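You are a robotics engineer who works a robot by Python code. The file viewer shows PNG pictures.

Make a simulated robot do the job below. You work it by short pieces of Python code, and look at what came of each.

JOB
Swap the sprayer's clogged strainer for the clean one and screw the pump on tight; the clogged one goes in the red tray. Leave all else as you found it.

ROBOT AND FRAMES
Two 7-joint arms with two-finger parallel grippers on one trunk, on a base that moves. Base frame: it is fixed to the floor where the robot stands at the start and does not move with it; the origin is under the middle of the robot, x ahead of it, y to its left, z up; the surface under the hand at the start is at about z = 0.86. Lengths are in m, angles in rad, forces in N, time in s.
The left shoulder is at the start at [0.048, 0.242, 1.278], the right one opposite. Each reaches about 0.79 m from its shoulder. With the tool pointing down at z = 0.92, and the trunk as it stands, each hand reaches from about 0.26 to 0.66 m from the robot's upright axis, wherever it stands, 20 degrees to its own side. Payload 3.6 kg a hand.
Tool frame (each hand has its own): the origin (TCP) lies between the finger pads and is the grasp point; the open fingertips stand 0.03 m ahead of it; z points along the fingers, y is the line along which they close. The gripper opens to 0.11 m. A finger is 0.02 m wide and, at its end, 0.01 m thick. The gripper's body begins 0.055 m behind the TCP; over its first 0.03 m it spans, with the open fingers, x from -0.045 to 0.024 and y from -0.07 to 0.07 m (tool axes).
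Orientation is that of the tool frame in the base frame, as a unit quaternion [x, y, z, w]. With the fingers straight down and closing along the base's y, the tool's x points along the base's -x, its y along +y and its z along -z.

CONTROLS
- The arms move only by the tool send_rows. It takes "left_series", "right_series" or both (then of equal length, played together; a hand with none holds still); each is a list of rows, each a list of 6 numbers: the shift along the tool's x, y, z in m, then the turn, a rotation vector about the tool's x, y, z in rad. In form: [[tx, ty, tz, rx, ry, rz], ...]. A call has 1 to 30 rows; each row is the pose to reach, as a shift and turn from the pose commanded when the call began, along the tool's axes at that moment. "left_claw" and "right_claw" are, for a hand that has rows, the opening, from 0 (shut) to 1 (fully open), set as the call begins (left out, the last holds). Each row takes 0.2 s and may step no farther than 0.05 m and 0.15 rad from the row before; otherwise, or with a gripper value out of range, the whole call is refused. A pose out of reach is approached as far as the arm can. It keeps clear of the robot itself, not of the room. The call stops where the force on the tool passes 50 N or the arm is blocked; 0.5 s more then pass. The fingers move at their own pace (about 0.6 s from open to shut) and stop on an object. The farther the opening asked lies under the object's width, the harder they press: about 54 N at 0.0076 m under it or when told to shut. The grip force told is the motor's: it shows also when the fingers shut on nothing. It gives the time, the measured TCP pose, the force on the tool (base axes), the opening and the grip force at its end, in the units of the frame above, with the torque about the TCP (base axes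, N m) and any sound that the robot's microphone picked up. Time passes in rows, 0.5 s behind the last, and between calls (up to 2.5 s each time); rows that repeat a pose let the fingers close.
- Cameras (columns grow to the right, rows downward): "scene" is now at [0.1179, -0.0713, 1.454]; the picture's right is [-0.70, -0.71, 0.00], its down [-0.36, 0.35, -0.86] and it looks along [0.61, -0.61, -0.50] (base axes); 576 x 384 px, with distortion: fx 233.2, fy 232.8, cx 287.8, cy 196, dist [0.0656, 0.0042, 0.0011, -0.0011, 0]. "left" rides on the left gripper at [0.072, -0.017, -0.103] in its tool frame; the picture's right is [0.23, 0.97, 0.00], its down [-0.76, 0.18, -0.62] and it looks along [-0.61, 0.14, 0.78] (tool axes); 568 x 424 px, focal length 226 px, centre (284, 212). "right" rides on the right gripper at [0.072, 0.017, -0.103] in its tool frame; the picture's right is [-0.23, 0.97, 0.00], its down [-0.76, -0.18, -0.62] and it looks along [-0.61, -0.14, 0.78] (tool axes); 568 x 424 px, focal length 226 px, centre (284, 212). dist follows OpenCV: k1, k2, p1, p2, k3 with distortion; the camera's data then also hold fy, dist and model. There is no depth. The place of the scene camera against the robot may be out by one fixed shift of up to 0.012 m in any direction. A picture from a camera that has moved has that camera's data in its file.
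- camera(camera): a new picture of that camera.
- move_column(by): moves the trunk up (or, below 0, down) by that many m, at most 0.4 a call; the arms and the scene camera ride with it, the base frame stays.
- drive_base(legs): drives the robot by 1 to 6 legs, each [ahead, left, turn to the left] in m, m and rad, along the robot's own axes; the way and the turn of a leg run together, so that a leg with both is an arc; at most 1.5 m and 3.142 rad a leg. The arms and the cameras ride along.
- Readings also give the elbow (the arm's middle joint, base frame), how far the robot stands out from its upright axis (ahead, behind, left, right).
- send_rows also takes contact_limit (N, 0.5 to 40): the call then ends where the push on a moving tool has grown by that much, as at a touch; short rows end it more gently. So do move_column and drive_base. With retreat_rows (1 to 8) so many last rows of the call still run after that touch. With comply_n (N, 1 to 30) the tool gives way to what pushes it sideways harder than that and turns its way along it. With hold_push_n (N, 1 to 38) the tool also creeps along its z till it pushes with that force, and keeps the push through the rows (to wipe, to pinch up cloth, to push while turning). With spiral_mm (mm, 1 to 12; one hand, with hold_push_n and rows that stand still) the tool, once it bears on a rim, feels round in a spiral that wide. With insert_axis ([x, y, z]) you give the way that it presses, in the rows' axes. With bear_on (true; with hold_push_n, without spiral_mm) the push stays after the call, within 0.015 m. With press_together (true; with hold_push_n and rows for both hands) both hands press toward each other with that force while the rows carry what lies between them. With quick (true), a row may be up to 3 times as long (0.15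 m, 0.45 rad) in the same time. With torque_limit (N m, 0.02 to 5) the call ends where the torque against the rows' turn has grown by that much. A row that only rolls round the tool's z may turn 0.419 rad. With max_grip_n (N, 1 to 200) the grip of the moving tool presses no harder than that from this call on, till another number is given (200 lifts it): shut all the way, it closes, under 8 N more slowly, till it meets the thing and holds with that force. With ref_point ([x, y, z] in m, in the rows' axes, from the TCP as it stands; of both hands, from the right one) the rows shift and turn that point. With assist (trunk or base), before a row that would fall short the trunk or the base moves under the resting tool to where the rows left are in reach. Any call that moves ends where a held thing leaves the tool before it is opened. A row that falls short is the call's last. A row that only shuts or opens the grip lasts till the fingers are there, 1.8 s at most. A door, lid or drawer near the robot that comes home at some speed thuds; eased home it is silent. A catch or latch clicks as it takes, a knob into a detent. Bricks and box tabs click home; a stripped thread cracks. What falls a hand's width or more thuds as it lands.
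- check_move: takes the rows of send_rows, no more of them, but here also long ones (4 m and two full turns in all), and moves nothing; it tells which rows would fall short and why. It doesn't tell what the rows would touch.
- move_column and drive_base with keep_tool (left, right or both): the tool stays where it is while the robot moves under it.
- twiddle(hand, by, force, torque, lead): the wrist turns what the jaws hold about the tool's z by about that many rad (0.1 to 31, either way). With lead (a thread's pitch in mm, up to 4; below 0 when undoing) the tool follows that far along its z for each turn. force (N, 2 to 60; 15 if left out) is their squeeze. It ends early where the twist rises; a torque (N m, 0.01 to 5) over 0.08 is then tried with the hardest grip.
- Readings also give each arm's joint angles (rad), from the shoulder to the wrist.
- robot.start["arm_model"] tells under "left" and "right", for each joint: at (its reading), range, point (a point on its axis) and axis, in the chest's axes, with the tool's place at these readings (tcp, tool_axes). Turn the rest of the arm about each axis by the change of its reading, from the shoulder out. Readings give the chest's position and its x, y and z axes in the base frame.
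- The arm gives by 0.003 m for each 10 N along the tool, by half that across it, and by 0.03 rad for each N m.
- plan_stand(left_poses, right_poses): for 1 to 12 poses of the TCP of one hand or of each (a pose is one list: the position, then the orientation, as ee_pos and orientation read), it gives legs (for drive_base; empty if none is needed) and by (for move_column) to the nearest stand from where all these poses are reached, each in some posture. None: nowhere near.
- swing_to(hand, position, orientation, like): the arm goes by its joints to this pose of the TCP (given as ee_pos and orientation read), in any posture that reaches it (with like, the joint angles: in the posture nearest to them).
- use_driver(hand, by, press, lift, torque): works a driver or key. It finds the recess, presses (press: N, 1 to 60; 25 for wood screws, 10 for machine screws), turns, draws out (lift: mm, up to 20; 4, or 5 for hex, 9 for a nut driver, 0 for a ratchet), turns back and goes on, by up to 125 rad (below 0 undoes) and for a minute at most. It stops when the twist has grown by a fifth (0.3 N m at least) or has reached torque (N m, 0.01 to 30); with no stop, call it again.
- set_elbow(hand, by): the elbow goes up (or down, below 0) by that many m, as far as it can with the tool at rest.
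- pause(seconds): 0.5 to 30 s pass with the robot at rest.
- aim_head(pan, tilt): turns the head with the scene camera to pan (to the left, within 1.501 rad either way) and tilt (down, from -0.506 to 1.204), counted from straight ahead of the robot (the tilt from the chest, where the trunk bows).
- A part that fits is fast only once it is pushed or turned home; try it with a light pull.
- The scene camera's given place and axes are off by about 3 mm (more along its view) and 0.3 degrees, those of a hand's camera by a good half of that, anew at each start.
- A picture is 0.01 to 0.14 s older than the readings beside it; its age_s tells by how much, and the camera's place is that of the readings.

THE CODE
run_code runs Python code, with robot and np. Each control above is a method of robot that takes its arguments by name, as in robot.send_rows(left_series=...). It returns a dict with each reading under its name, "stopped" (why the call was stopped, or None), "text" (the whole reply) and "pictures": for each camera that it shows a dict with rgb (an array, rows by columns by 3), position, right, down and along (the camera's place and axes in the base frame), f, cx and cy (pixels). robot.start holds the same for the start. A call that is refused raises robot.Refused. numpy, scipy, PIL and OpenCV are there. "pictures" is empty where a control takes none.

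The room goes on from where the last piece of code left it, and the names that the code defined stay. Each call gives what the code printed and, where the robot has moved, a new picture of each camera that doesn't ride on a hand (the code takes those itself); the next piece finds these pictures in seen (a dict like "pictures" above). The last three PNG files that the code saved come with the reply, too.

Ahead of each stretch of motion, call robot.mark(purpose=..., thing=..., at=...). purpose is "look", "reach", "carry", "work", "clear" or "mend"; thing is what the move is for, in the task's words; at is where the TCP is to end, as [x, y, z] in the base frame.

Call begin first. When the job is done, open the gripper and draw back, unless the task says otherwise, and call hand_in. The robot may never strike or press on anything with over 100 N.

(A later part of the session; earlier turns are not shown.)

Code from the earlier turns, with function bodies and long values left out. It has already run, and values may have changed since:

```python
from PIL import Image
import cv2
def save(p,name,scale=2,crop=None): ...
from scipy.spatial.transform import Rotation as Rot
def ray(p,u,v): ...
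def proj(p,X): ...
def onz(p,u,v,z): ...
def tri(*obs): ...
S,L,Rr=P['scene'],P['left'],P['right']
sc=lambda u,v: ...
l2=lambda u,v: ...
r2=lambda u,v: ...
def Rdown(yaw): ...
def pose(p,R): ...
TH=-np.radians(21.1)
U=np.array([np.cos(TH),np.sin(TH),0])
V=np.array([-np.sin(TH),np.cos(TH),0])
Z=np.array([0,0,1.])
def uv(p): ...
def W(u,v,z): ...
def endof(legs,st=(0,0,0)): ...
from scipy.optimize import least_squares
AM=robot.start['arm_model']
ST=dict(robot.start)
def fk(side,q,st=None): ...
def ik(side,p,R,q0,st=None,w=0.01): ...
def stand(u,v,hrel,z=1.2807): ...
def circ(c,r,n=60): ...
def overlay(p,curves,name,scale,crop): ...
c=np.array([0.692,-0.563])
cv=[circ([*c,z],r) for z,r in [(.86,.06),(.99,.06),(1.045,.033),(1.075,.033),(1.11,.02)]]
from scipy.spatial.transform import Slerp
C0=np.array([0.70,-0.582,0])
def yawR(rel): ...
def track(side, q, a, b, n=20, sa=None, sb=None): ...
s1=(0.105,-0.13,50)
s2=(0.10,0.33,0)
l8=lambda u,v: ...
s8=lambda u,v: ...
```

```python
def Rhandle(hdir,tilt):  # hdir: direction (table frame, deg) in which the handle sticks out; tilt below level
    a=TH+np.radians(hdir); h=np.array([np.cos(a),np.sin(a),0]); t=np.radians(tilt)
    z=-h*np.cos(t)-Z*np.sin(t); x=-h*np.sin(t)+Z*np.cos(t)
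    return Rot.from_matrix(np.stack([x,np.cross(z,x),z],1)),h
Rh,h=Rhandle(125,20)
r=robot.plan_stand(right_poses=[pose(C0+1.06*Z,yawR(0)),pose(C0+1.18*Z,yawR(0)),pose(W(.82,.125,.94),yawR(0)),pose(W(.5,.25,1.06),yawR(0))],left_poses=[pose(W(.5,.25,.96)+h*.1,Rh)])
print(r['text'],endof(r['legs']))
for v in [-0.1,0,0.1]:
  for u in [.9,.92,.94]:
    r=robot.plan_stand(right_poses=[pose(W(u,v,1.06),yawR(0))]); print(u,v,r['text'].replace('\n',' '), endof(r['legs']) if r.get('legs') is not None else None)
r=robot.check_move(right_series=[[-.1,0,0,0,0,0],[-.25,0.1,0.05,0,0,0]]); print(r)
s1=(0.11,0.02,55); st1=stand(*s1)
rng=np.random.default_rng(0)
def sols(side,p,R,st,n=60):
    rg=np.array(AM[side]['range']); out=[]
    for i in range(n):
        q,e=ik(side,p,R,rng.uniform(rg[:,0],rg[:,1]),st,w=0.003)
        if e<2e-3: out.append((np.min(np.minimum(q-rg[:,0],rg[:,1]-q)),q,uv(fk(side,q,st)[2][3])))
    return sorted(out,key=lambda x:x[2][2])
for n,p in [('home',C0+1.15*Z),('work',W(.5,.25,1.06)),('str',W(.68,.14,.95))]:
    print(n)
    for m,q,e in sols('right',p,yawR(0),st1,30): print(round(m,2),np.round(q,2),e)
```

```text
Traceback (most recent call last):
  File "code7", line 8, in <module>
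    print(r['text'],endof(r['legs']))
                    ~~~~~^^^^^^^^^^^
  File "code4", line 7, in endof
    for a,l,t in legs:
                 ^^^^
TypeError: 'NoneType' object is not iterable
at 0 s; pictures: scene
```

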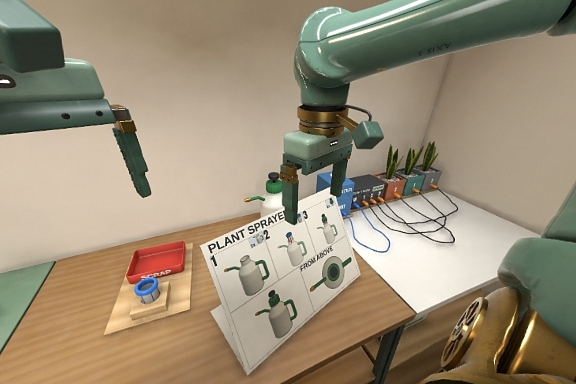

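```python
def ps(**k):
    r=robot.plan_stand(**k); print(r['text'].replace('\n',' '), endof(r['legs'],ST['robot x, y, heading']) if r.get('legs') is not None else None)
A=[pose(C0+1.06*Z,yawR(0)),pose(C0+1.18*Z,yawR(0)),pose(W(.82,.125,.94),yawR(0)),pose(W(.5,.25,1.06),yawR(0))]
ps(right_poses=A[:1]);ps(right_poses=A[:2]);ps(right_poses=A[:3]);ps(right_poses=A);ps(right_poses=A[2:])
ps(left_poses=[pose(W(.5,.25,.96)+h*.1,Rh)])
ps(right_poses=A[2:],left_poses=[pose(W(.5,.25,.96)+h*.1,Rh)])
for v in [-0.1,0,0.1]:
  for u in [.88,.9,.92]:
    print(u,v,end=' ');ps(right_poses=[pose(W(u,v,1.06),yawR(0))])
r=robot.check_move(right_series=[[-.1,0,0,0,0,0],[-.25,0.1,0.05,0,0,0]]); print(r)
s1=(0.11,0.02,55); st1=stand(*s1)
rng=np.random.default_rng(0)
def sols(side,p,R,st,n=60):
    rg=np.array(AM[side]['range']); out=[]
    for i in range(n):
        q,e=ik(side,p,R,rng.uniform(rg[:,0],rg[:,1]),st,w=0.003)
        if e<2e-3: out.append((np.min(np.minimum(q-rg[:,0],rg[:,1]-q)),q,uv(fk(side,q,st)[2][3])))
    return sorted(out,key=lambda x:x[2][2])
for n,p in [('home',C0+1.15*Z),('work',W(.5,.25,1.06)),('str',W(.68,.14,.95))]:
    print(n)
    for m,q,e in sols('right',p,yawR(0),st1,30): print(round(m,2),np.round(q,2),e)
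```

```text
legs: [[0.075, -0.15, 0.0], [0.0, 0.0, 0.524]] by: -0.1 (array([ 0.1253, -0.115 ]), np.float64(51.2375800238813))
legs: [[0.075, -0.15, 0.0], [0.0, 0.0, 0.524]] by: 0.0 (array([ 0.1253, -0.115 ]), np.float64(51.2375800238813))
legs: [[0.075, -0.15, 0.0], [0.0, 0.0, 1.047]] by: 0.0 (array([ 0.1253, -0.115 ]), np.float64(81.20327270922336))
legs: [[0.075, -0.15, 0.0], [0.0, 0.0, 1.047]] by: 0.0 (array([ 0.1253, -0.115 ]), np.float64(81.20327270922336))
legs: [[0.15, 0.075, 0.0], [0.0, 0.0, 0.524]] by: -0.1 (array([0.1138, 0.1219]), np.float64(51.2375800238813))
legs: [] by: -0.1 (array([ 0.0011, -0.0023]), np.float64(21.214591559026164))
legs: [[0.15, 0.075, 0.0], [0.0, 0.0, 0.524]] by: -0.1 (array([0.1138, 0.1219]), np.float64(51.2375800238813))
0.88 -0.1 legs: [[0.075, -0.15, 0.0], [0.0, 0.0, 1.047]] by: 0.0 (array([ 0.1253, -0.115 ]), np.float64(81.20327270922336))
0.9 -0.1 legs: [[0.075, -0.15, 0.0], [0.0, 0.0, 1.047]] by: 0.0 (array([ 0.1253, -0.115 ]), np.float64(81.20327270922336))
0.92 -0.1 legs: [[0.075, -0.15, 0.0], [0.0, 0.0, 1.047]] by: 0.0 (array([ 0.1253, -0.115 ]), np.float64(81.20327270922336))
0.88 0 legs: [[0.075, -0.15, 0.0], [0.0, 0.0, 1.047]] by: 0.0 (array([ 0.1253, -0.115 ]), np.float64(81.20327270922336))
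0.9 0 legs: [[0.075, -0.15, 0.0], [0.0, 0.0, 1.047]] by: 0.0 (array([ 0.1253, -0.115 ]), np.float64(81.20327270922336))
0.92 0 legs: [[0.075, -0.15, 0.0], [0.0, 0.0, 1.047]] by: 0.0 (array([ 0.1253, -0.115 ]), np.float64(81.20327270922336))
0.88 0.1 legs: [[0.15, 0.075, 0.0], [0.0, 0.0, 1.047]] by: 0.0 (array([0.1138, 0.1219]), np.float64(81.20327270922336))
0.9 0.1 legs: [[0.15, 0.075, 0.0], [0.0, 0.0, 1.047]] by: 0.0 (array([0.1138, 0.1219]), np.float64(81.20327270922336))
0.92 0.1 legs: [[0.15, 0.075, 0.0], [0.0, 0.0, 1.047]] by: 0.0 (array([0.1138, 0.1219]), np.float64(81.20327270922336))
{'stopped': None, 'text': 'right hand would fall short: row 2 (row 2: joint 1, 2 at its end (1 is at the shoulder); short by 0.011 m and 0.0 rad; another posture of the arm reaches the last pose; with assist the robot looks for a place from which the rows are in reach)', 'right hand would fall short': 'row 2 (row 2: joint 1, 2 at its end (1 is at the shoulder); short by 0.011 m and 0.0 rad; another posture of the arm reaches the last pose; with assist the robot looks for a place from which the rows are in reach)', 'pictures': {}}
home
0.0 [1.08 1.09 1.   0.84 1.3  2.86 1.24] [ 0.6347 -0.1531  1.2265]
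0.0 [ 0.25  1.31  0.9   0.84  1.84 -2.86  1.14] [ 0.6024 -0.234   1.2265]
0.0 [1.08 1.09 1.   0.84 1.3  2.86 1.24] [ 0.6346 -0.1532  1.2265]
0.42 [1.44 0.99 1.18 0.84 1.12 2.44 1.44] [ 0.645  -0.1176  1.2598]
0.37 [-0.78  1.42  1.39  0.84  2.04 -2.41  0.93] [ 0.5844 -0.2688  1.2631]
0.0 [-0.9   1.42  1.47  0.84 -2.86  2.38  2.27] [ 0.5831 -0.2708  1.2672]
0.0 [-1.15  1.42  1.63  0.84  2.11 -2.31  0.89] [ 0.5809 -0.2739  1.2752]
0.7 [ 1.7   0.94  1.33  0.84 -0.7  -2.17 -0.06] [ 0.6466 -0.1037  1.2941]
0.81 [1.84 0.92 1.42 0.84 0.81 2.02 1.65] [ 0.645  -0.1015  1.3159]
0.8 [ 2.16  0.91  1.62  0.84 -1.58 -1.74 -0.22] [ 0.6354 -0.1127  1.3606]
0.6 [2.37 0.93 1.75 0.84 0.25 1.6  2.  ] [ 0.6259 -0.1299  1.3835]
0.46 [ 0.09  2.01 -0.94  0.84 -1.06  1.56  2.54] [ 0.583  -0.2355  1.3906]
0.5 [2.47 0.94 1.81 0.84 0.11 1.55 2.07] [ 0.6207 -0.1406  1.3919]
0.48 [ 2.48  0.94  1.82  0.84 -2.14 -1.55 -0.15] [ 0.6197 -0.1427  1.3933]
0.51 [-0.05  2.05 -1.    0.84 -0.84  1.51  2.49] [ 0.5883 -0.2198  1.3992]
0.37 [ 2.6   0.96  1.89  0.84 -2.34 -1.5  -0.09] [ 0.6134 -0.1564  1.4003]
0.27 [ 2.69  0.98  1.95  0.84 -0.21  1.48  2.24] [ 0.6082 -0.1686  1.4041]
0.0 [-0.22  2.1  -1.07  0.84 -2.86 -1.48  0.11] [ 0.5959 -0.1991  1.4051]
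0.44 [-0.31  2.13 -1.12  0.84 -0.43  1.47  2.34] [ 0.6007 -0.1867  1.4059]
work
0.5 [ 1.48  0.8  -1.46  2.01 -2.33  1.96 -1.62] [ 0.6364 -0.0052  1.2425]
0.21 [ 1.51  0.8  -1.5   2.01  2.1  -1.93  2.79] [ 0.6371 -0.005   1.2487]
0.29 [ 1.68  0.8  -1.71  2.01  2.08 -1.75  2.71] [ 0.6379 -0.0023  1.2839]
0.3 [ 1.7   0.8  -1.73  2.01  2.08 -1.74  2.71] [ 0.6378 -0.002   1.2869]
0.31 [ 1.73  0.8  -1.76  2.01  2.08 -1.71  2.7 ] [ 0.6374 -0.0013  1.2924]
0.37 [ 1.87  0.77 -1.94  2.01  2.09 -1.56  2.63] [0.6334 0.0034 1.3223]
0.42 [ 1.97  0.73 -2.06  2.01  2.09 -1.45  2.58] [0.6279 0.0082 1.3447]
0.24 [ 2.17  0.62 -2.33  2.01 -1.66  1.2  -1.35] [0.607  0.0231 1.3944]
0.0 [-0.92  2.57  0.74  2.01 -1.59  1.12 -1.34] [0.5982 0.0287 1.4088]
0.0 [-0.92  2.57  0.74  2.01  2.16 -1.12  2.41] [0.5982 0.0287 1.4088]
0.0 [-0.92  2.57  0.74  2.01 -1.59  1.12 -1.34] [0.5982 0.0287 1.4088]
0.01 [ 2.32  0.46 -2.55  2.01  2.24 -0.95  2.29] [0.5738 0.0437 1.4392]
0.0 [ 2.33  0.45 -2.57  2.01 -1.39  0.93 -1.36] [0.5714 0.0451 1.4416]
0.0 [ 2.33  0.45 -2.57  2.01  2.25 -0.93  2.28] [0.5714 0.0451 1.4416]
str
0.0 [ 0.63 -0.14  0.68  1.73  1.34  2.86  2.  ] [0.4193 0.0847 1.027 ]
0.0 [0.39 0.55 0.01 1.73 2.54 2.74 3.  ] [ 0.5307 -0.0848  1.0352]
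0.0 [ 0.39  0.67 -0.11  1.73  2.86  2.53 -2.99] [ 0.5516 -0.1051  1.0549]
0.07 [ 0.86 -0.33  1.    1.73  0.04 -2.37  0.78] [0.398  0.1484 1.0751]
0.0 [ 0.99 -0.4   1.19  1.73  1.4   2.16  2.18] [0.3944 0.1743 1.1071]
0.0 [ 0.99 -0.4   1.19  1.73  1.4   2.16  2.18] [0.3944 0.1743 1.1071]
0.0 [ 0.99 -0.4   1.19  1.73 -0.24 -2.16  0.55] [0.3945 0.1743 1.1071]
0.0 [ 0.99 -0.4   1.19  1.73 -0.24 -2.16  0.55] [0.3945 0.1743 1.1071]
0.0 [ 0.99 -0.4   1.19  1.73 -0.24 -2.16  0.55] [0.3945 0.1743 1.1071]
0.78 [ 0.57  1.01 -0.57  1.73  1.76 -2.02  2.07] [ 0.6048 -0.1395  1.1324]
0.78 [ 0.66  1.07 -0.73  1.73  1.77 -1.9   2.05] [ 0.6146 -0.1417  1.153 ]
0.78 [ 0.85  1.14 -0.99  1.73  1.78 -1.75  2.02] [ 0.626  -0.1413  1.1821]
0.59 [ 1.14  1.19 -1.38  1.73 -2.27  1.58 -2.1 ] [ 0.6362 -0.136   1.2156]
0.46 [ 1.71  1.15 -2.11  1.73 -1.99  1.29 -1.95] [ 0.646  -0.1143  1.2741]
0.0 [ 2.02  1.01 -2.57  1.73 -1.73  1.03 -1.87] [ 0.645  -0.0829  1.3213]
0.0 [ 2.02  1.01 -2.57  1.73 -1.73  1.03 -1.87] [ 0.645  -0.0829  1.3213]
0.0 [ 2.02  1.01 -2.57  1.73 -1.73  1.03 -1.87] [ 0.645  -0.0829  1.3213]
0.0 [ 2.02 -0.06  2.57  1.73 -1.8  -0.71 -0.12] [0.5054 0.1663 1.3693]
0.0 [-0.94  2.57  0.01  1.73 -0.91  0.5  -2.07] [0.61   0.0171 1.3925]
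0.0 [-0.94  2.57  0.01  1.73  2.48 -0.5   1.33] [0.6099 0.0172 1.3926]
0.0 [-0.94  2.57  0.01  1.73  2.48 -0.5   1.33] [0.6099 0.0172 1.3926]
at 0 s; pictures: scene
```

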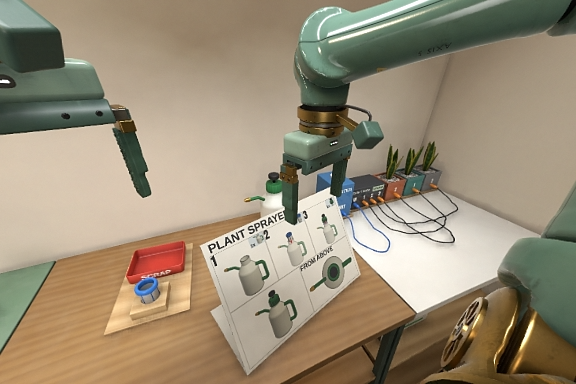

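```python
def upd(r):
    for k,v in r.items():
        if k not in('pictures',): ST[k]=v
    return r
def leg_to(u,v,hrel):
    x,y,h=ST['robot x, y, heading']; d=W(u,v,0)[:2]-np.array([x,y]); th=TH+np.radians(hrel)-h
    d=np.array([[np.cos(h),np.sin(h)],[-np.sin(h),np.cos(h)]])@d
    M=np.array([[np.sin(th),-(1-np.cos(th))],[1-np.cos(th),np.sin(th)]])/th if abs(th)>1e-4 else np.eye(2)
    a=np.linalg.solve(M,d); return [float(a[0]),float(a[1]),float(th)]
SP=(0.108,-0.285,-46)
lg=leg_to(*SP); print(lg)
robot.mark(purpose='reach',thing='sprayer',at=[0.70,-0.582,1.065])
r=upd(robot.drive_base(legs=[lg])); print(r['text'])
r=upd(robot.aim_head(pan=0.72,tilt=0.6))
print(uv(np.array(ST['robot x, y, heading'][:2])),np.degrees(ST['robot x, y, heading'][2]-TH))
def cam(c): return robot.camera(camera=c)['pictures'][c]
L1=cam('left'); S1=cam('scene'); save(L1,'l.png'); save(S1,'s.png')
```

```text
[0.17496279948508597, -0.2683309049456887, -1.173115928088195]
t: 3.9
left_ee_pos: [0.0977, -0.7008, 1.3539]
left_orientation: [0.548, 0.836, 0.0, -0.001]
left_contact_force: [0.2, -0.6, 0.4]
left_ft_torque: [-0.01, 0.01, 0.02]
left_opening: 0.11
left_grip_force: 0.0
left_joint angles: [2.365, -0.082, -1.705, 1.103, -1.59, 2.147, -2.688]
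left_elbow: [0.2824, -0.4853, 1.4782]
right_ee_pos: [-0.1929, -0.7357, 1.2729]
right_orientation: [0.548, 0.836, 0.001, 0.001]
right_contact_force: [-0.3, -0.5, 0.0]
right_ft_torque: [0.01, -0.02, -0.02]
right_opening: 0.1101
right_grip_force: 0.0
right_joint angles: [0.164, 2.396, 0.105, 2.108, 2.861, -1.583, 0.906]
right_elbow: [-0.3962, -0.5324, 1.5105]
trunk travel left (down, up): [-0.393, 0.37]
robot x, y, heading: [-0.005, -0.3017, -1.163]
stands out: [0.462, 0.31, 0.299, 0.527]
chest position: [0.0091, -0.3272, 1.2795]
chest axes: [[0.3952, -0.9153, -0.0773], [0.9181, 0.3964, -0.0001], [0.0308, -0.0709, 0.997]]
head pan, tilt: [-0.782, 0.525]
[ 0.1039 -0.2832] -45.53499157371475
at 6 s; pictures: scene, l.png, s.png
```

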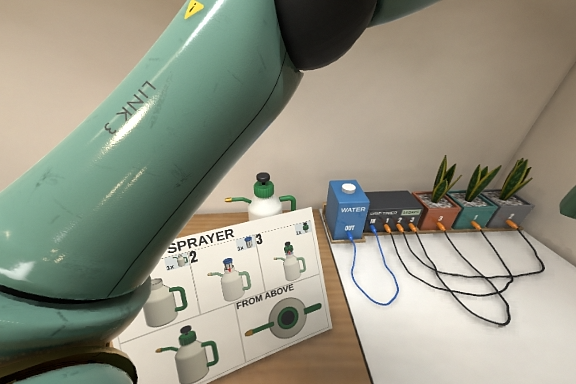

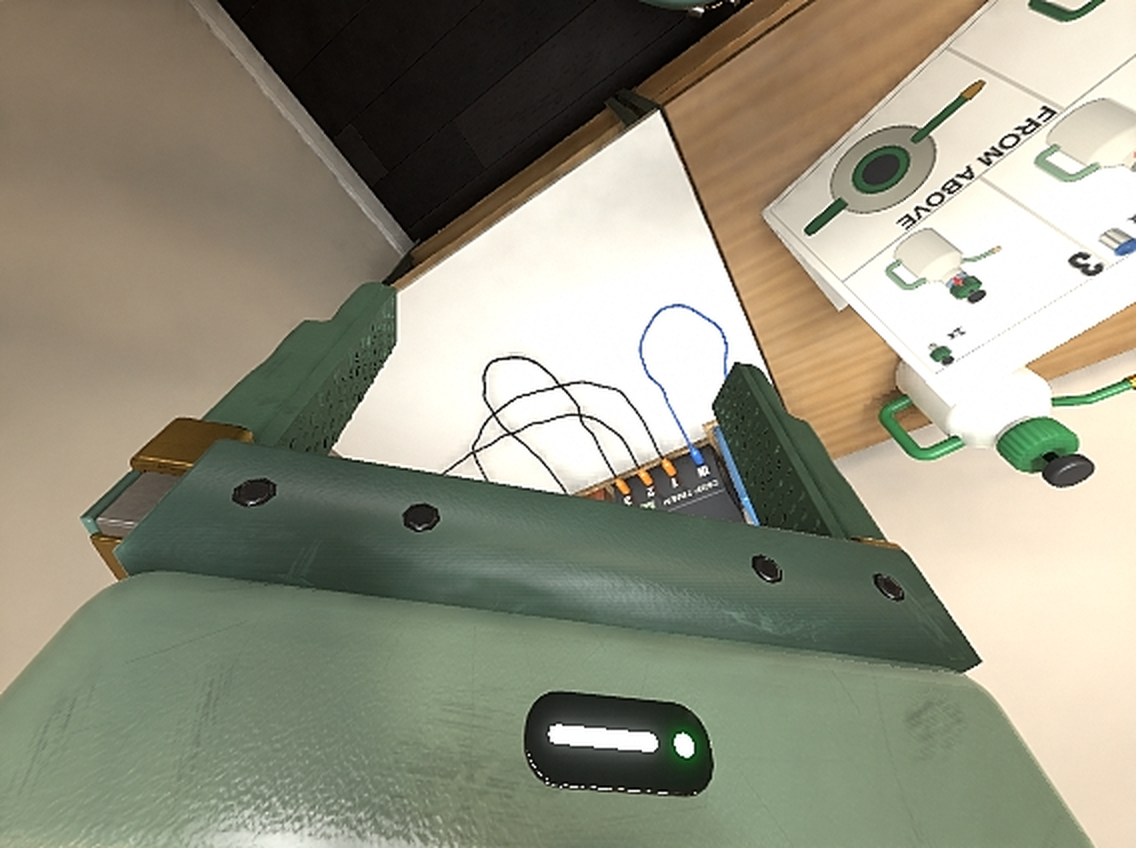

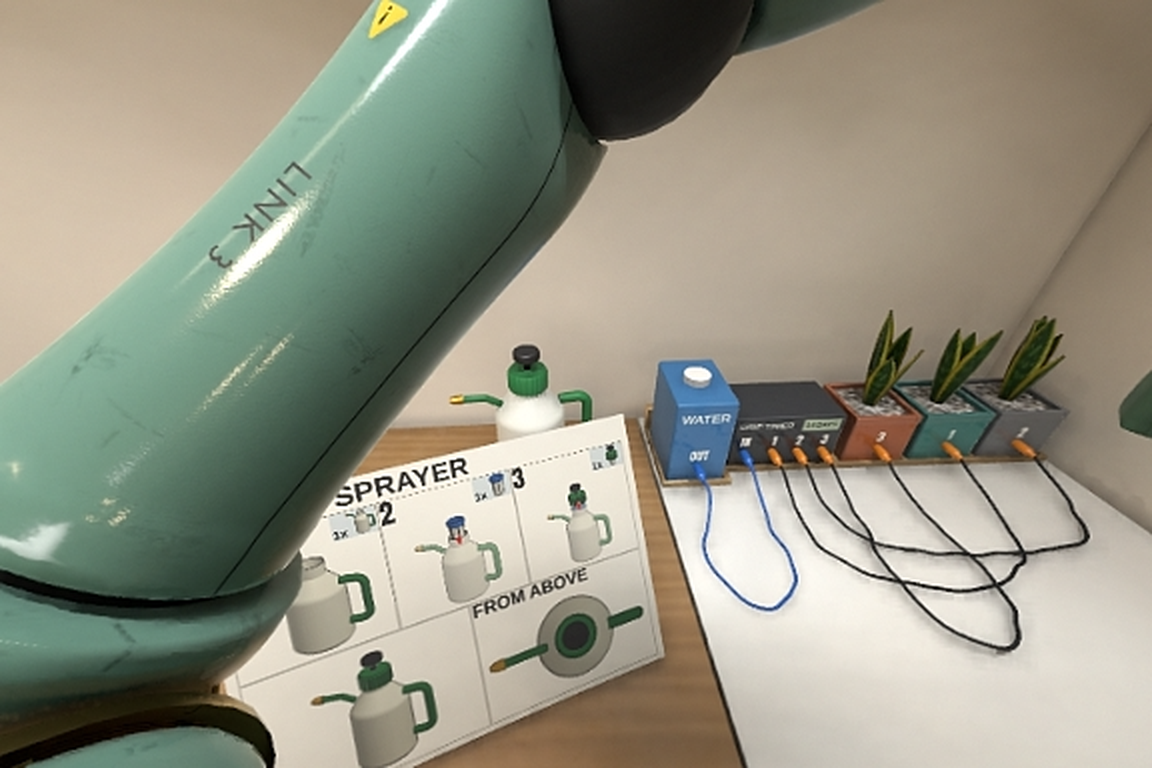

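```python
save(L1,'l.png',8,(430,150,568,260)); save(S1,'s.png',10,(215,160,325,240))
save(np.ascontiguousarray(L1['rgb'][100:190,430:568][::-1,::-1]),'l2.png',8)
```

```text
at 6 s; pictures: l.png, s.png, l2.png
```

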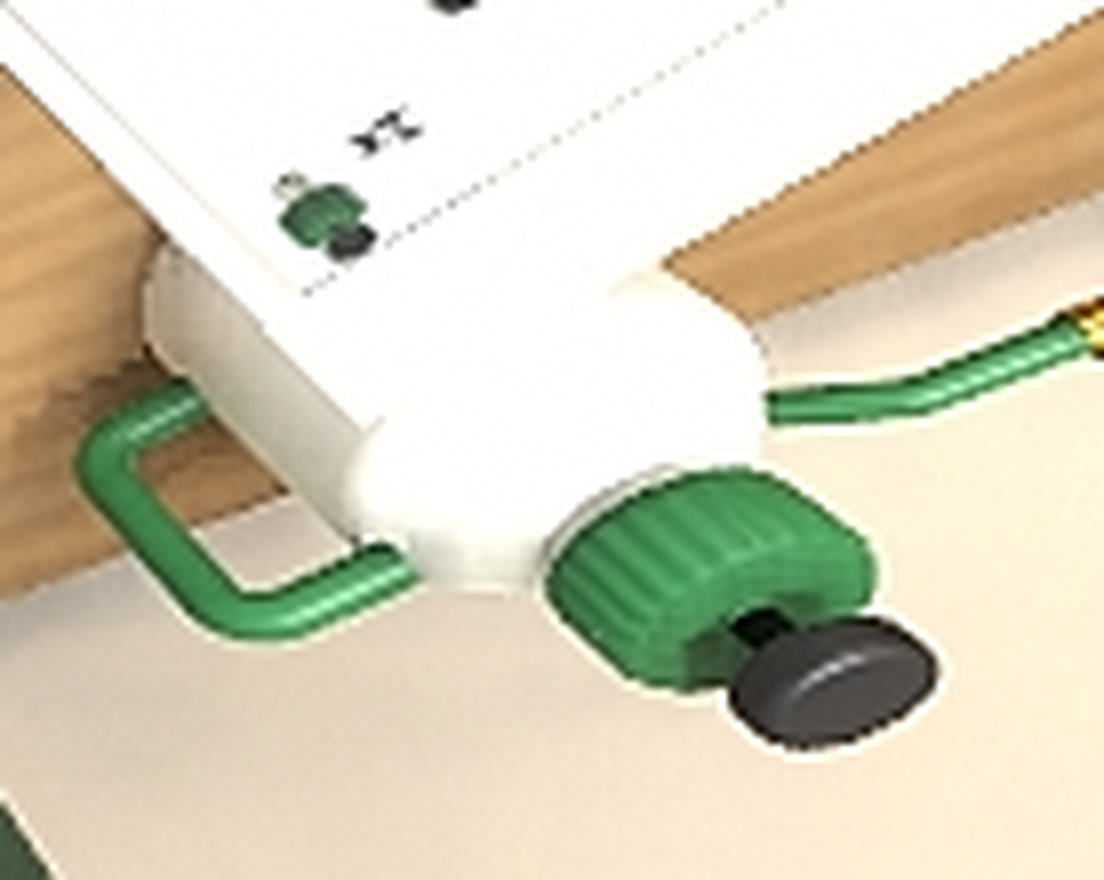

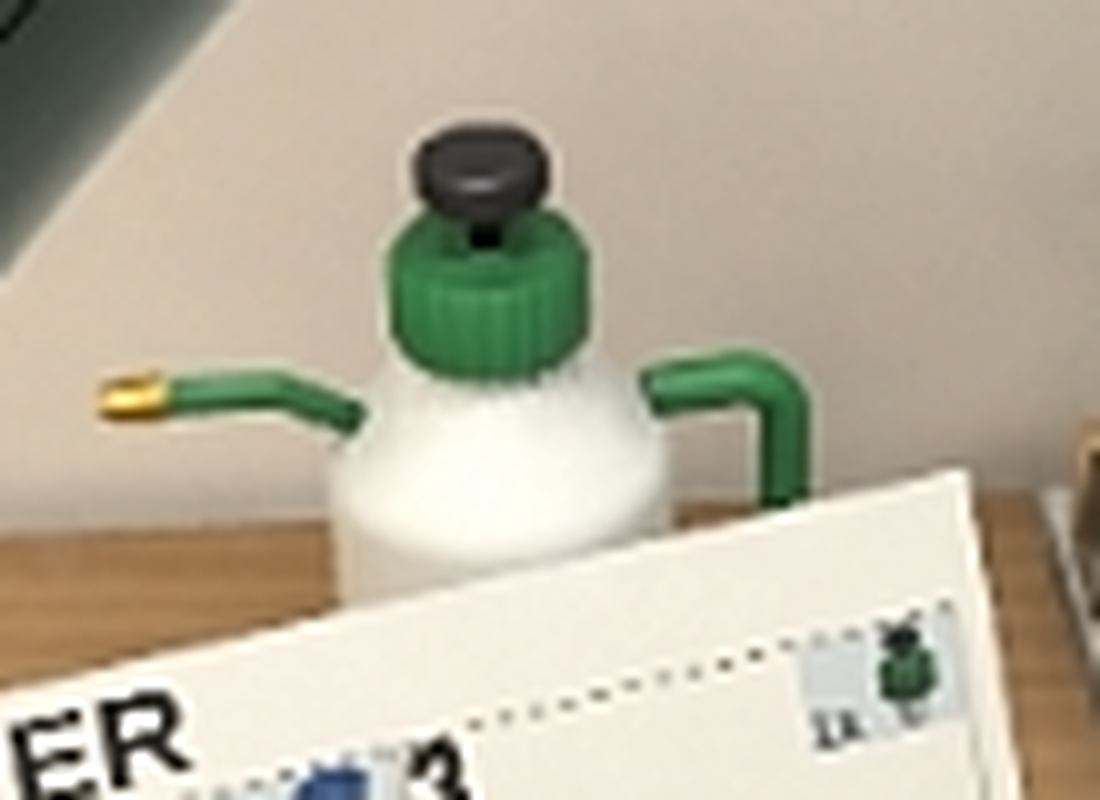

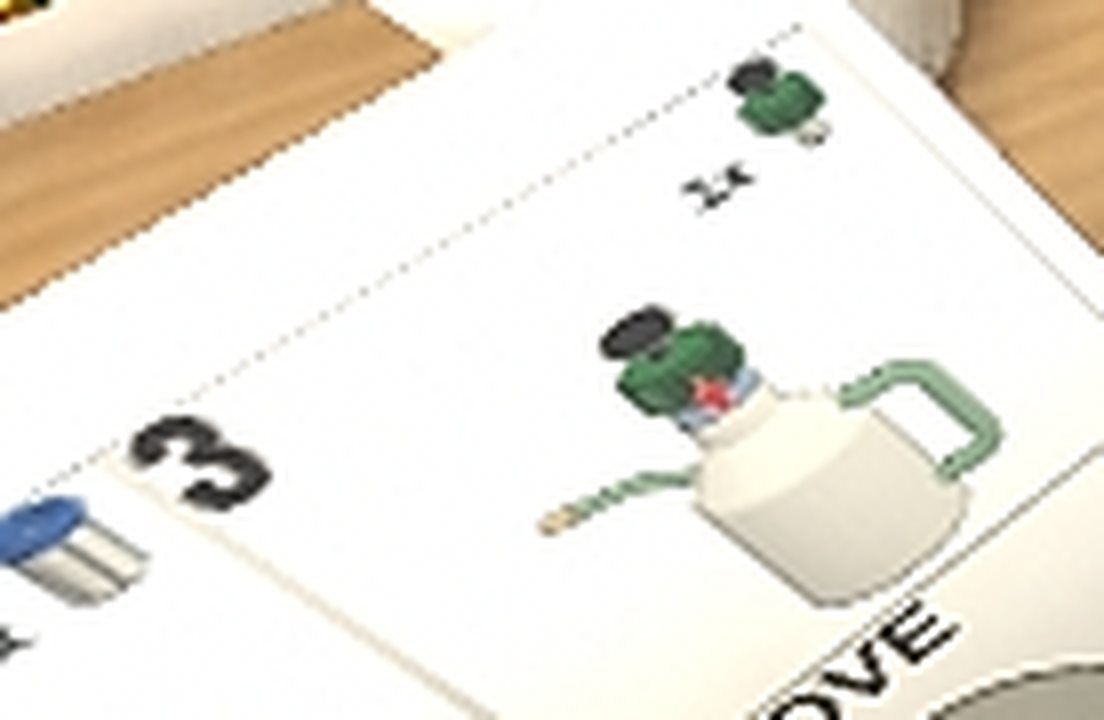

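```python
def cr(p,x0,y0,s): return lambda u,v:(p,x0+(u+.5)/s-.5,y0+(v+.5)/s-.5)
a=cr(L1,430,150,8); b=cr(S1,215,160,10); c=cr(L,0,100,6); d=cr(S,235,160,10)
print('stem base',tri(a(750,622),b(486,243),d(390,220)),tri(a(750,622),c(0,528)))
print('knob top',tri(a(848,697),b(481,153),d(385,146)))
print('nozzle joint',tri(a(1082,333),b(168,397),c(415,557),d(155,390)),tri(a(1082,333),c(415,557)))
print('handle root',tri(a(398,562),b(648,392)))
print('handle corner',tri(a(240,615),b(772,383)))
print('card BR',tri((L1,381,106.5),(S1,332,328.5),r2(328,228)))
c0=np.array([0.700,-0.580])
cv=[circ([*c0,z],r) for z,r in [(.86,.055),(.99,.055),(1.042,.030),(1.07,.03),(1.104,.02)]]
overlay(S1,cv,'s.png',8,(215,160,325,240)); overlay(L,cv,'l.png',6,(0,100,160,220)); overlay(L1,cv,'l2.png',8,(430,150,568,260))
```

```text
stem base (array([ 0.7205, -0.5908,  1.0574]), [0.0031, 0.0032, 0.0013]) (array([ 0.7121, -0.5923,  1.0629]), [0.0023, 0.0023])
knob top (array([ 0.721 , -0.5905,  1.0892]), [0.0029, 0.0019, 0.0015])
nozzle joint (array([ 0.7231, -0.4853,  1.0273]), [0.0039, 0.004, 0.0045, 0.0037]) (array([ 0.7209, -0.4886,  1.0304]), [0.0012, 0.0012])
handle root (array([ 0.7206, -0.6436,  0.9823]), [0.0022, 0.0022])
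handle corner (array([ 0.7157, -0.6896,  0.9737]), [0.0007, 0.0007])
card BR (array([ 0.3267, -0.6118,  0.8613]), [0.002, 0.0049, 0.0032])
at 6 s; pictures: s.png, l.png, l2.png
```

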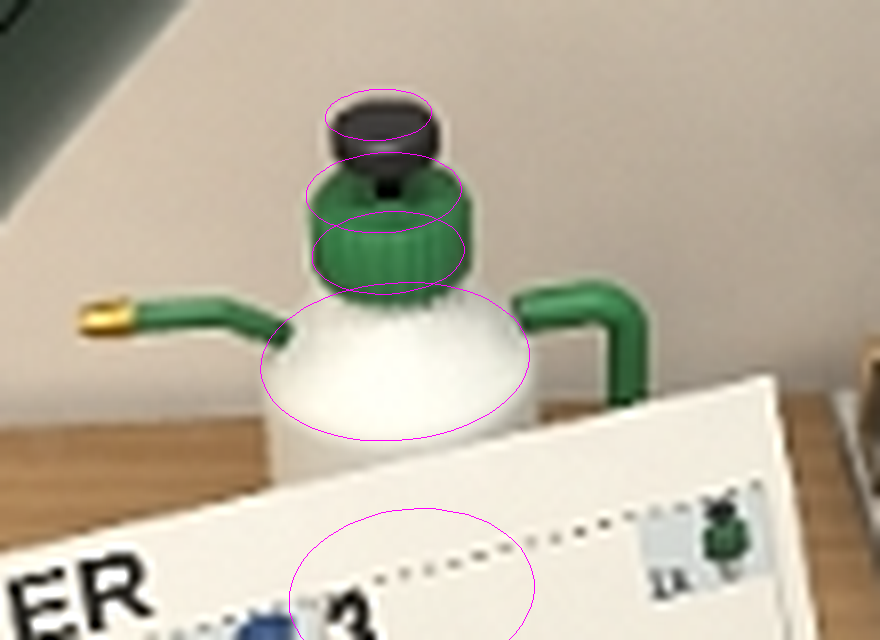

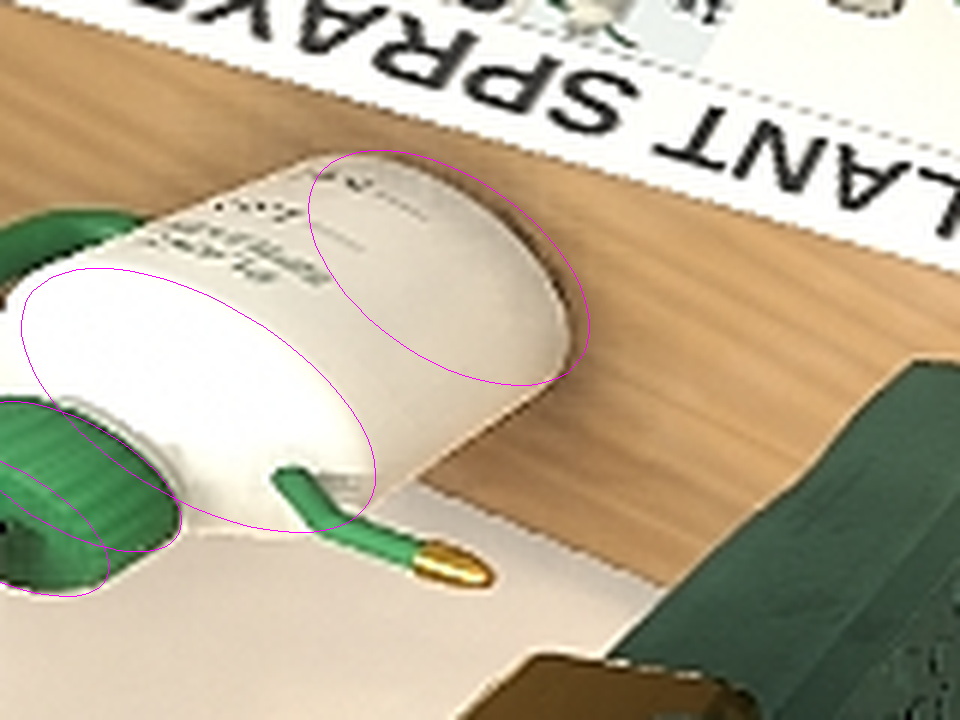

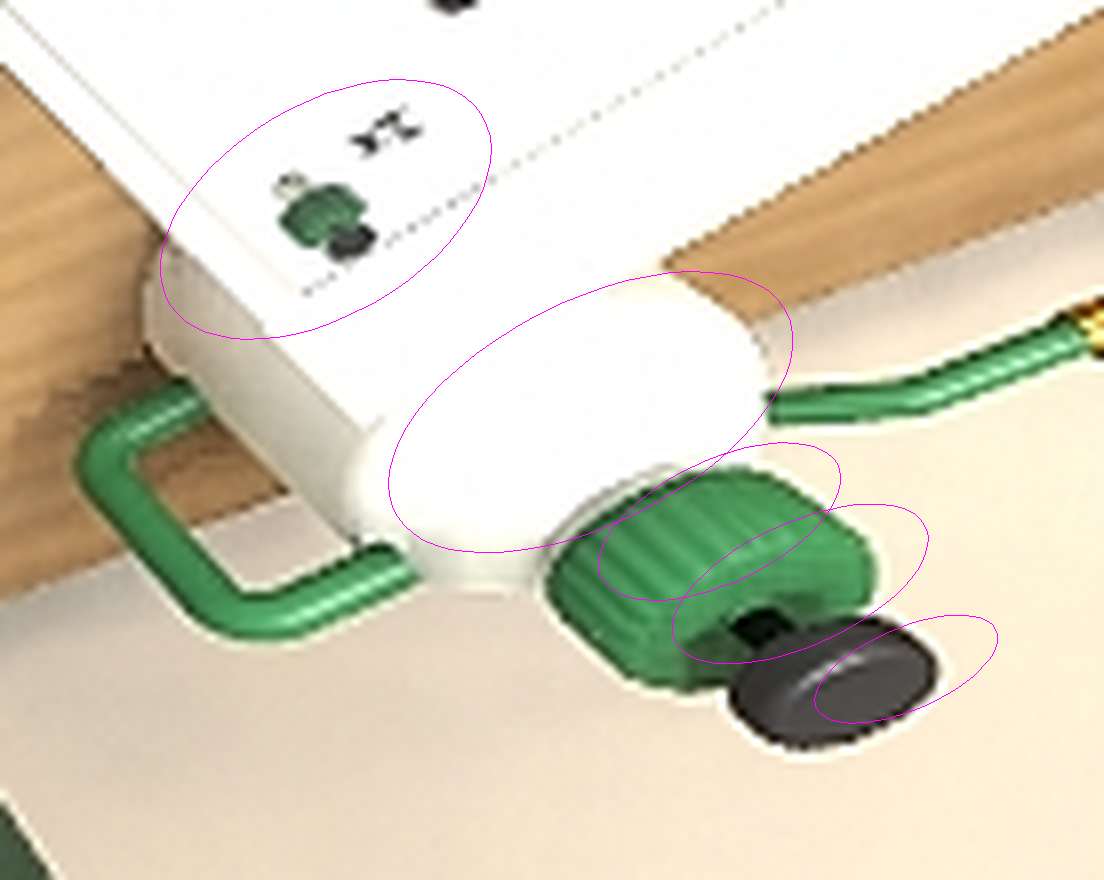

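```python
from scipy.interpolate import PchipInterpolator
from scipy.spatial.transform import RotationSpline
def cur(s): return np.array(ST[s+'_ee_pos']),Rot.from_quat(ST[s+'_orientation'])
def torows(s,poses):
    p0,R0=cur(s); return [[float(x) for x in np.r_[R0.inv().apply(p-p0),(R0.inv()*R).as_rotvec()]] for p,R in poses]
def path(s,wps,dl=0.035,da=0.11,nmin=2,start=None):
    p0,R0=start or cur(s); Pp=[p0]+[np.array(w[0],float) for w in wps]; RR=[R0]
    for w in wps: RR.append(w[1] if w[1] is not None else RR[-1])
    c=np.r_[0,np.cumsum([max(np.linalg.norm(Pp[i+1]-Pp[i])/dl,(RR[i].inv()*RR[i+1]).magnitude()/da,1e-3) for i in range(len(wps))])]
    f=PchipInterpolator(c,np.array(Pp)); sl=Slerp(c,Rot.concatenate(RR))
    n=max(int(np.ceil(c[-1]))+1,nmin)
    while True:
        w=np.ones(n); 
        if n>=3: w[0]=.6; w[-1]=.45
        t=np.minimum(np.cumsum(w)/w.sum()*c[-1],c[-1]); out=[(f(x),sl(x)) for x in t]; al=[(p0,R0)]+out
        if all(np.linalg.norm(al[i+1][0]-al[i][0])<.048 and (al[i][1].inv()*al[i+1][1]).magnitude()<.145 for i in range(n)): return out
        n+=1
def brief(s):
    p,R=cur(s); print(s,'t',ST['t'],'stop',ST['stopped'],'| p',p,'uv',uv(p),'z',R.apply(Z),'F',ST[s+'_contact_force'],'T',ST[s+'_ft_torque'],'open',ST[s+'_opening'],ST[s+'_grip_force'],'\n   q',ST[s+'_joint angles'],'elbow',uv(np.array(ST[s+'_elbow'])),'chest',ST['chest position'])
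BASEKEYS=set(robot.start.keys())
def go(s,wps,claw=None,dl=0.035,da=0.11,nmin=2,**k):
    rows=torows(s,path(s,wps,dl,da,nmin)); a={s+'_series':rows}
    if claw is not None: a[s+'_claw']=claw
    r=upd(robot.send_rows(**a,**k)); brief(s); print({k:v for k,v in r.items() if k not in BASEKEYS}); return r
def chk(s,wps,**k):
    ps_=path(s,wps,**k); n=len(ps_)
    if n>30: ps_=[ps_[int(round(i))] for i in np.linspace(0,n-1,30)]
    print(n,robot.check_move(**{s+'_series':torows(s,ps_)})['text'])
C0=np.array([0.718,-0.590,0]); Rg=yawR(40)
chk('left',[(C0+1.17*Z-.03*U,Rg)])
chk('left',[(C0+1.17*Z-.03*U,Rg),(C0+1.13*Z,Rg),(C0+1.055*Z,Rg)])
for v in [.3,.4,.5]:
  for u in [.68,.72]:
    print(u,v,end=' '); ps(left_poses=[pose(W(u,v+0.24,1.09),Rdown(TH))],right_poses=[pose(W(u,v-0.24,1.09),Rdown(TH))])
```

```text
20 every row is in reach
23 every row is in reach
0.68 0.3 legs: [[-0.45, 0.45, 0.0], [0.0, 0.0, 0.524]] by: -0.2 (array([0.1099, 0.3532]), np.float64(-15.512003108859604))
0.72 0.3 legs: None by: None None
0.68 0.4 legs: [[-0.525, 0.525, 0.0], [0.0, 0.0, 0.524]] by: -0.2 (array([0.1108, 0.4593]), np.float64(-15.512003108859604))
0.72 0.4 legs: None by: None None
0.68 0.5 legs: [[-0.525, 0.525, 0.0], [0.0, 0.0, 0.524]] by: -0.1 (array([0.1108, 0.4593]), np.float64(-15.512003108859604))
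0.72 0.5 legs: None by: None None
at 6 s; pictures: scene
```

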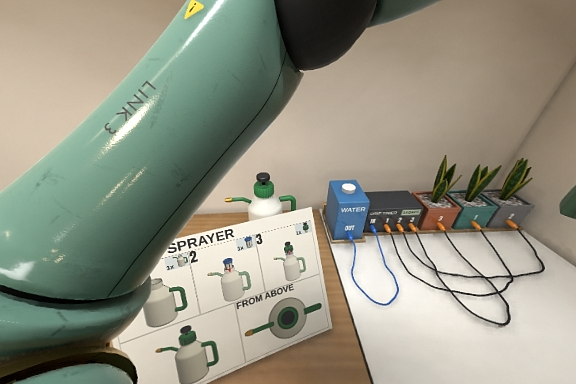

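```python
robot.mark(purpose='reach',thing='sprayer',at=[0.718,-0.590,1.055])
go('left',[(W(.72,-.38,1.265),yawR(15)),(C0+1.14*Z-.005*U,Rg)])
L2=cam('left'); S2=cam('scene'); save(L2,'l.png')
cv=[circ([*C0[:2],z],r) for z,r in [(.86,.056),(.977,.056),(1.027,.031),(1.059,.031),(1.09,.02)]]
overlay(L2,cv,'l2.png',4,(150,70,430,300))
```

```text
left t 10.5 stop None | p [ 0.7144 -0.5869  1.1381] uv [ 0.8778 -0.2904  1.1381] z [-0.0016 -0.0023 -1.    ] F [0.1, -0.4, 0.4] T [0.02, 0.0, 0.0] open 0.11 0.0 
   q [1.939, 0.84, -2.094, 0.686, -1.803, 1.855, -2.452] elbow [ 0.6221 -0.1535  1.3296] chest [0.0091, -0.3271, 1.2795]
{"left joints allow a turn about the tool's z of": [0.524, -5.411]}
at 10 s; pictures: scene, l.png, l2.png
```

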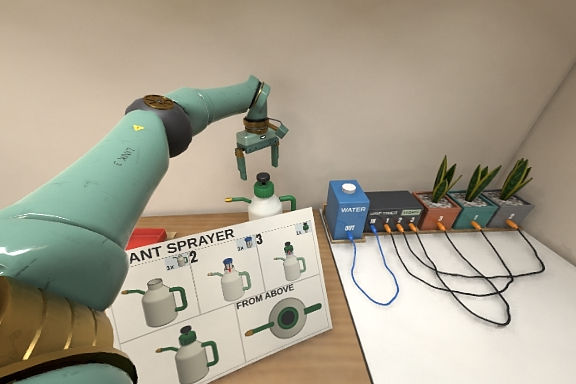

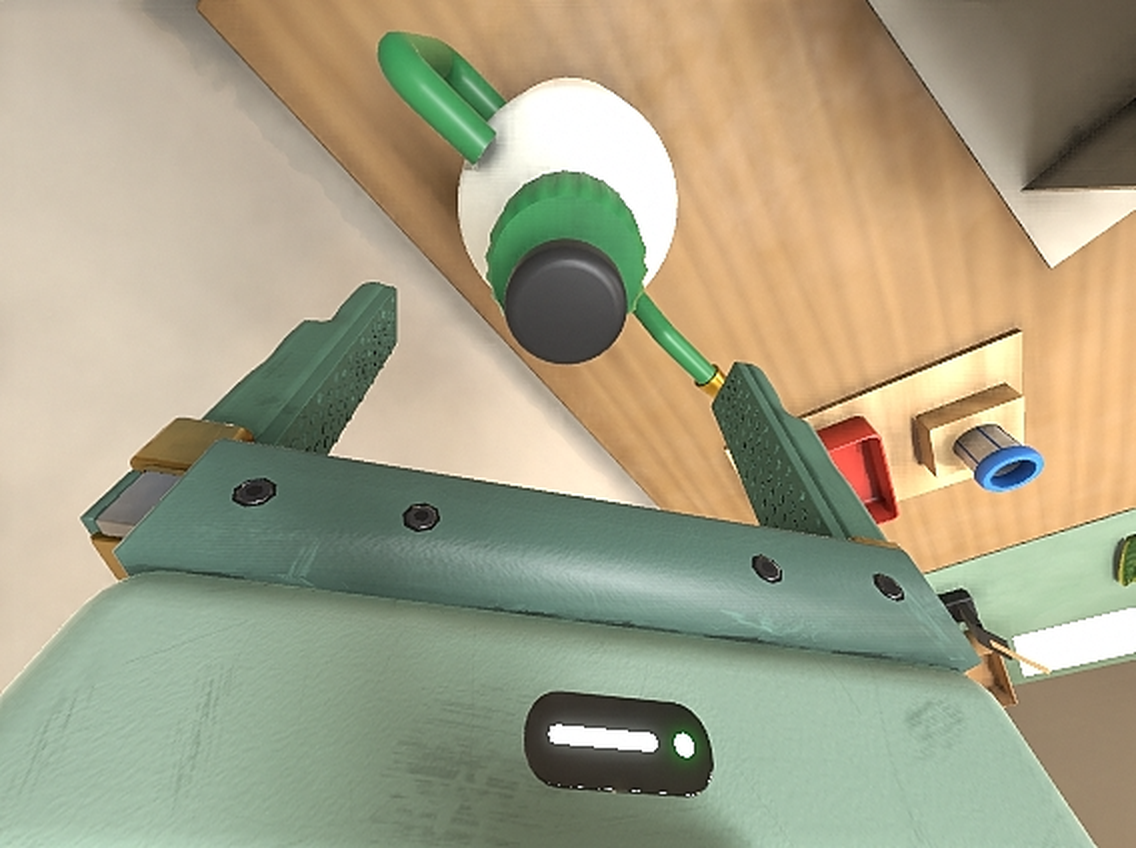

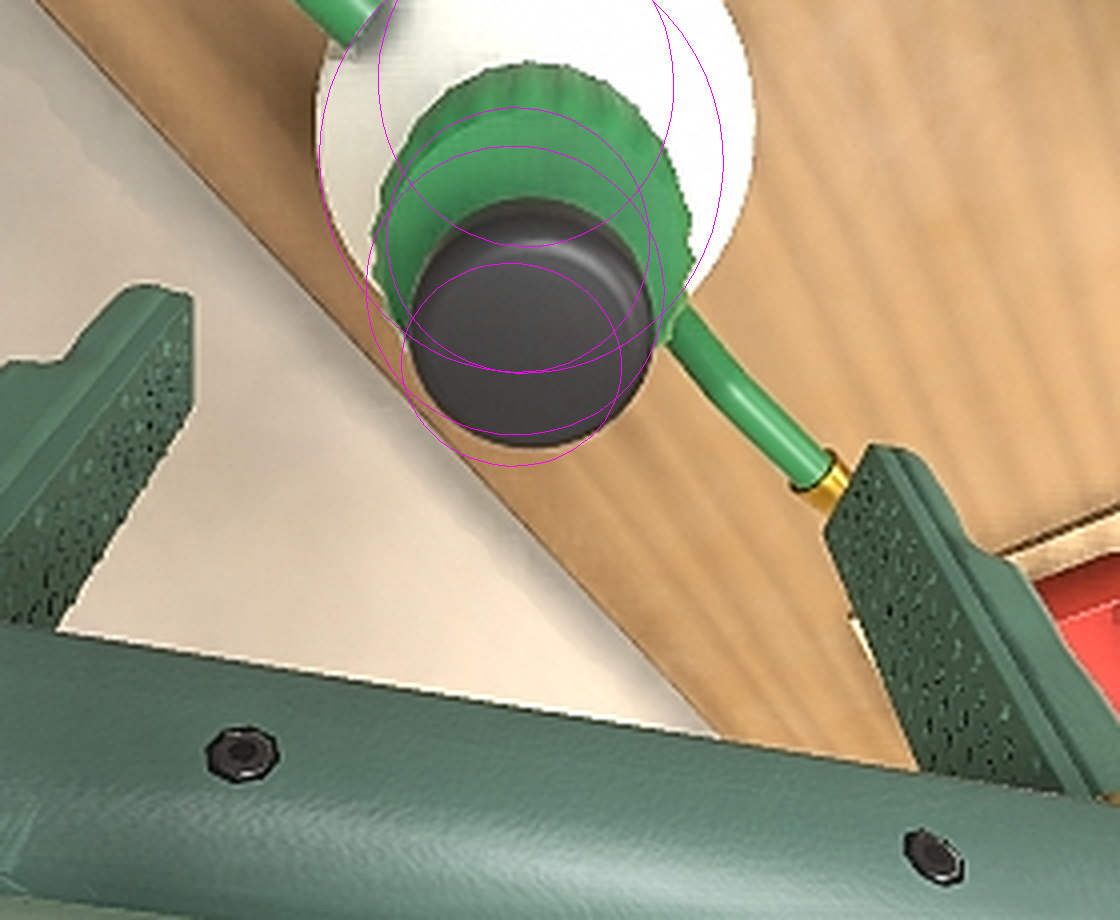

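```python
def cdist(o,c,r):
    q=proj(o[0],circ(c,r,181)); x=np.array(o[1:]); a_=q[:-1]; d=q[1:]-a_
    t=np.clip(((x-a_)*d).sum(1)/(d*d).sum(1),0,1); e=x-(a_+t[:,None]*d); i=np.argmin((e*e).sum(1))
    return np.linalg.norm(e[i])*np.sign(d[i,0]*e[i,1]-d[i,1]*e[i,0])
def fitc(c,circles,obs,fix=()):
    names=list(circles); x0=np.r_[c,np.ravel([circles[n] for n in names])]
    def f(x):
        r=[cdist(o,[x[0],x[1],x[2+2*names.index(n)]],x[3+2*names.index(n)]) for n in obs for o in obs[n]]
        for n,j in fix: i=2+2*names.index(n)+j; r.append((x[i]-x0[i])*1e4)
        return np.r_[r,(x-x0)*10]
    r=least_squares(f,x0,loss='soft_l1',x_scale=.001); print('c',r.x[:2],{n:r.x[2+2*i:4+2*i] for i,n in enumerate(names)},'rms',np.sqrt(np.mean(r.fun**2)).round(2)); return r.x
e=cr(L2,150,70,4); f2=cr(L2,0,0,2)
obs={'capb':[e(450,90),e(535,62),e(620,92),e(662,150),a(560,548),a(620,503),a(690,473),a(745,468),c(10,397),c(90,422),c(150,465),c(178,510)],
'capt':[e(385,215),e(440,137),e(530,104),e(620,135),e(693,262),e(374,272),a(876,578),a(860,612),a(690,692),a(770,533),a(690,575),c(50,591)],
'knob':[e(412,340),e(450,418),e(530,447),e(610,418),e(652,345),a(938,668),a(890,726),a(810,750)],
'sh':[f2(458,200),f2(570,77),f2(640,108),f2(678,200),f2(660,265),a(345,490),a(700,280),c(200,300),c(320,395)],
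'bot':[c(350,155),c(470,205),c(545,280),c(570,335),a(145,310)]}
x=fitc([.712,-.585],{'capb':(1.03,.031),'capt':(1.062,.031),'knob':(1.092,.021),'sh':(.98,.056),'bot':(.864,.056)},obs)
p,R=cur('left')
for sx in(1,-1):
  for sy in(-1,1): print((proj(L2,p+R.apply([sx*.01,sy*.055,.03]))+.5-[150,70])*4-.5)
print('strainer',tri(f2(1009,468),l8(583,472)),'blkNR',tri(f2(1025,397),l8(572,262)),'brdNR',tri(f2(1022,331),l8(468,100)))
```

```text
c [ 0.7074 -0.592 ] {'capb': array([1.0337, 0.0309]), 'capt': array([1.067 , 0.0298]), 'knob': array([1.1001, 0.0199]), 'sh': array([0.985 , 0.0588]), 'bot': array([0.8657, 0.0589])} rms 0.71
[194.2298 281.2575]
[868.9786 427.8882]
[194.5472 397.7837]
[819.1674 522.387 ]
strainer (array([ 0.6861, -0.1161,  0.9328]), [0.0004, 0.0004]) blkNR (array([ 0.6326, -0.1319,  0.891 ]), [0.0018, 0.0018]) brdNR (array([ 0.5949, -0.1748,  0.865 ]), [0.0015, 0.0015])
at 10 s; pictures: none, as the robot has not moved
```

```python
def fingers(s,st=None):
    p,R=cur(s); w=ST[s+'_opening']/2
    return [p+R.apply([[.01,sy*w,-.05],[.01,sy*w,.03],[-.01,sy*w,.03],[-.01,sy*w,-.05]]) for sy in(-1,1)]
overlay(L2,fingers('left'),'l2.png',4,(110,120,450,290))
R2=cam('right'); overlay(R2,fingers('right'),'r.png',4,(110,120,450,290))
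```

```text
at 10 s; pictures: l2.png, r.png
```

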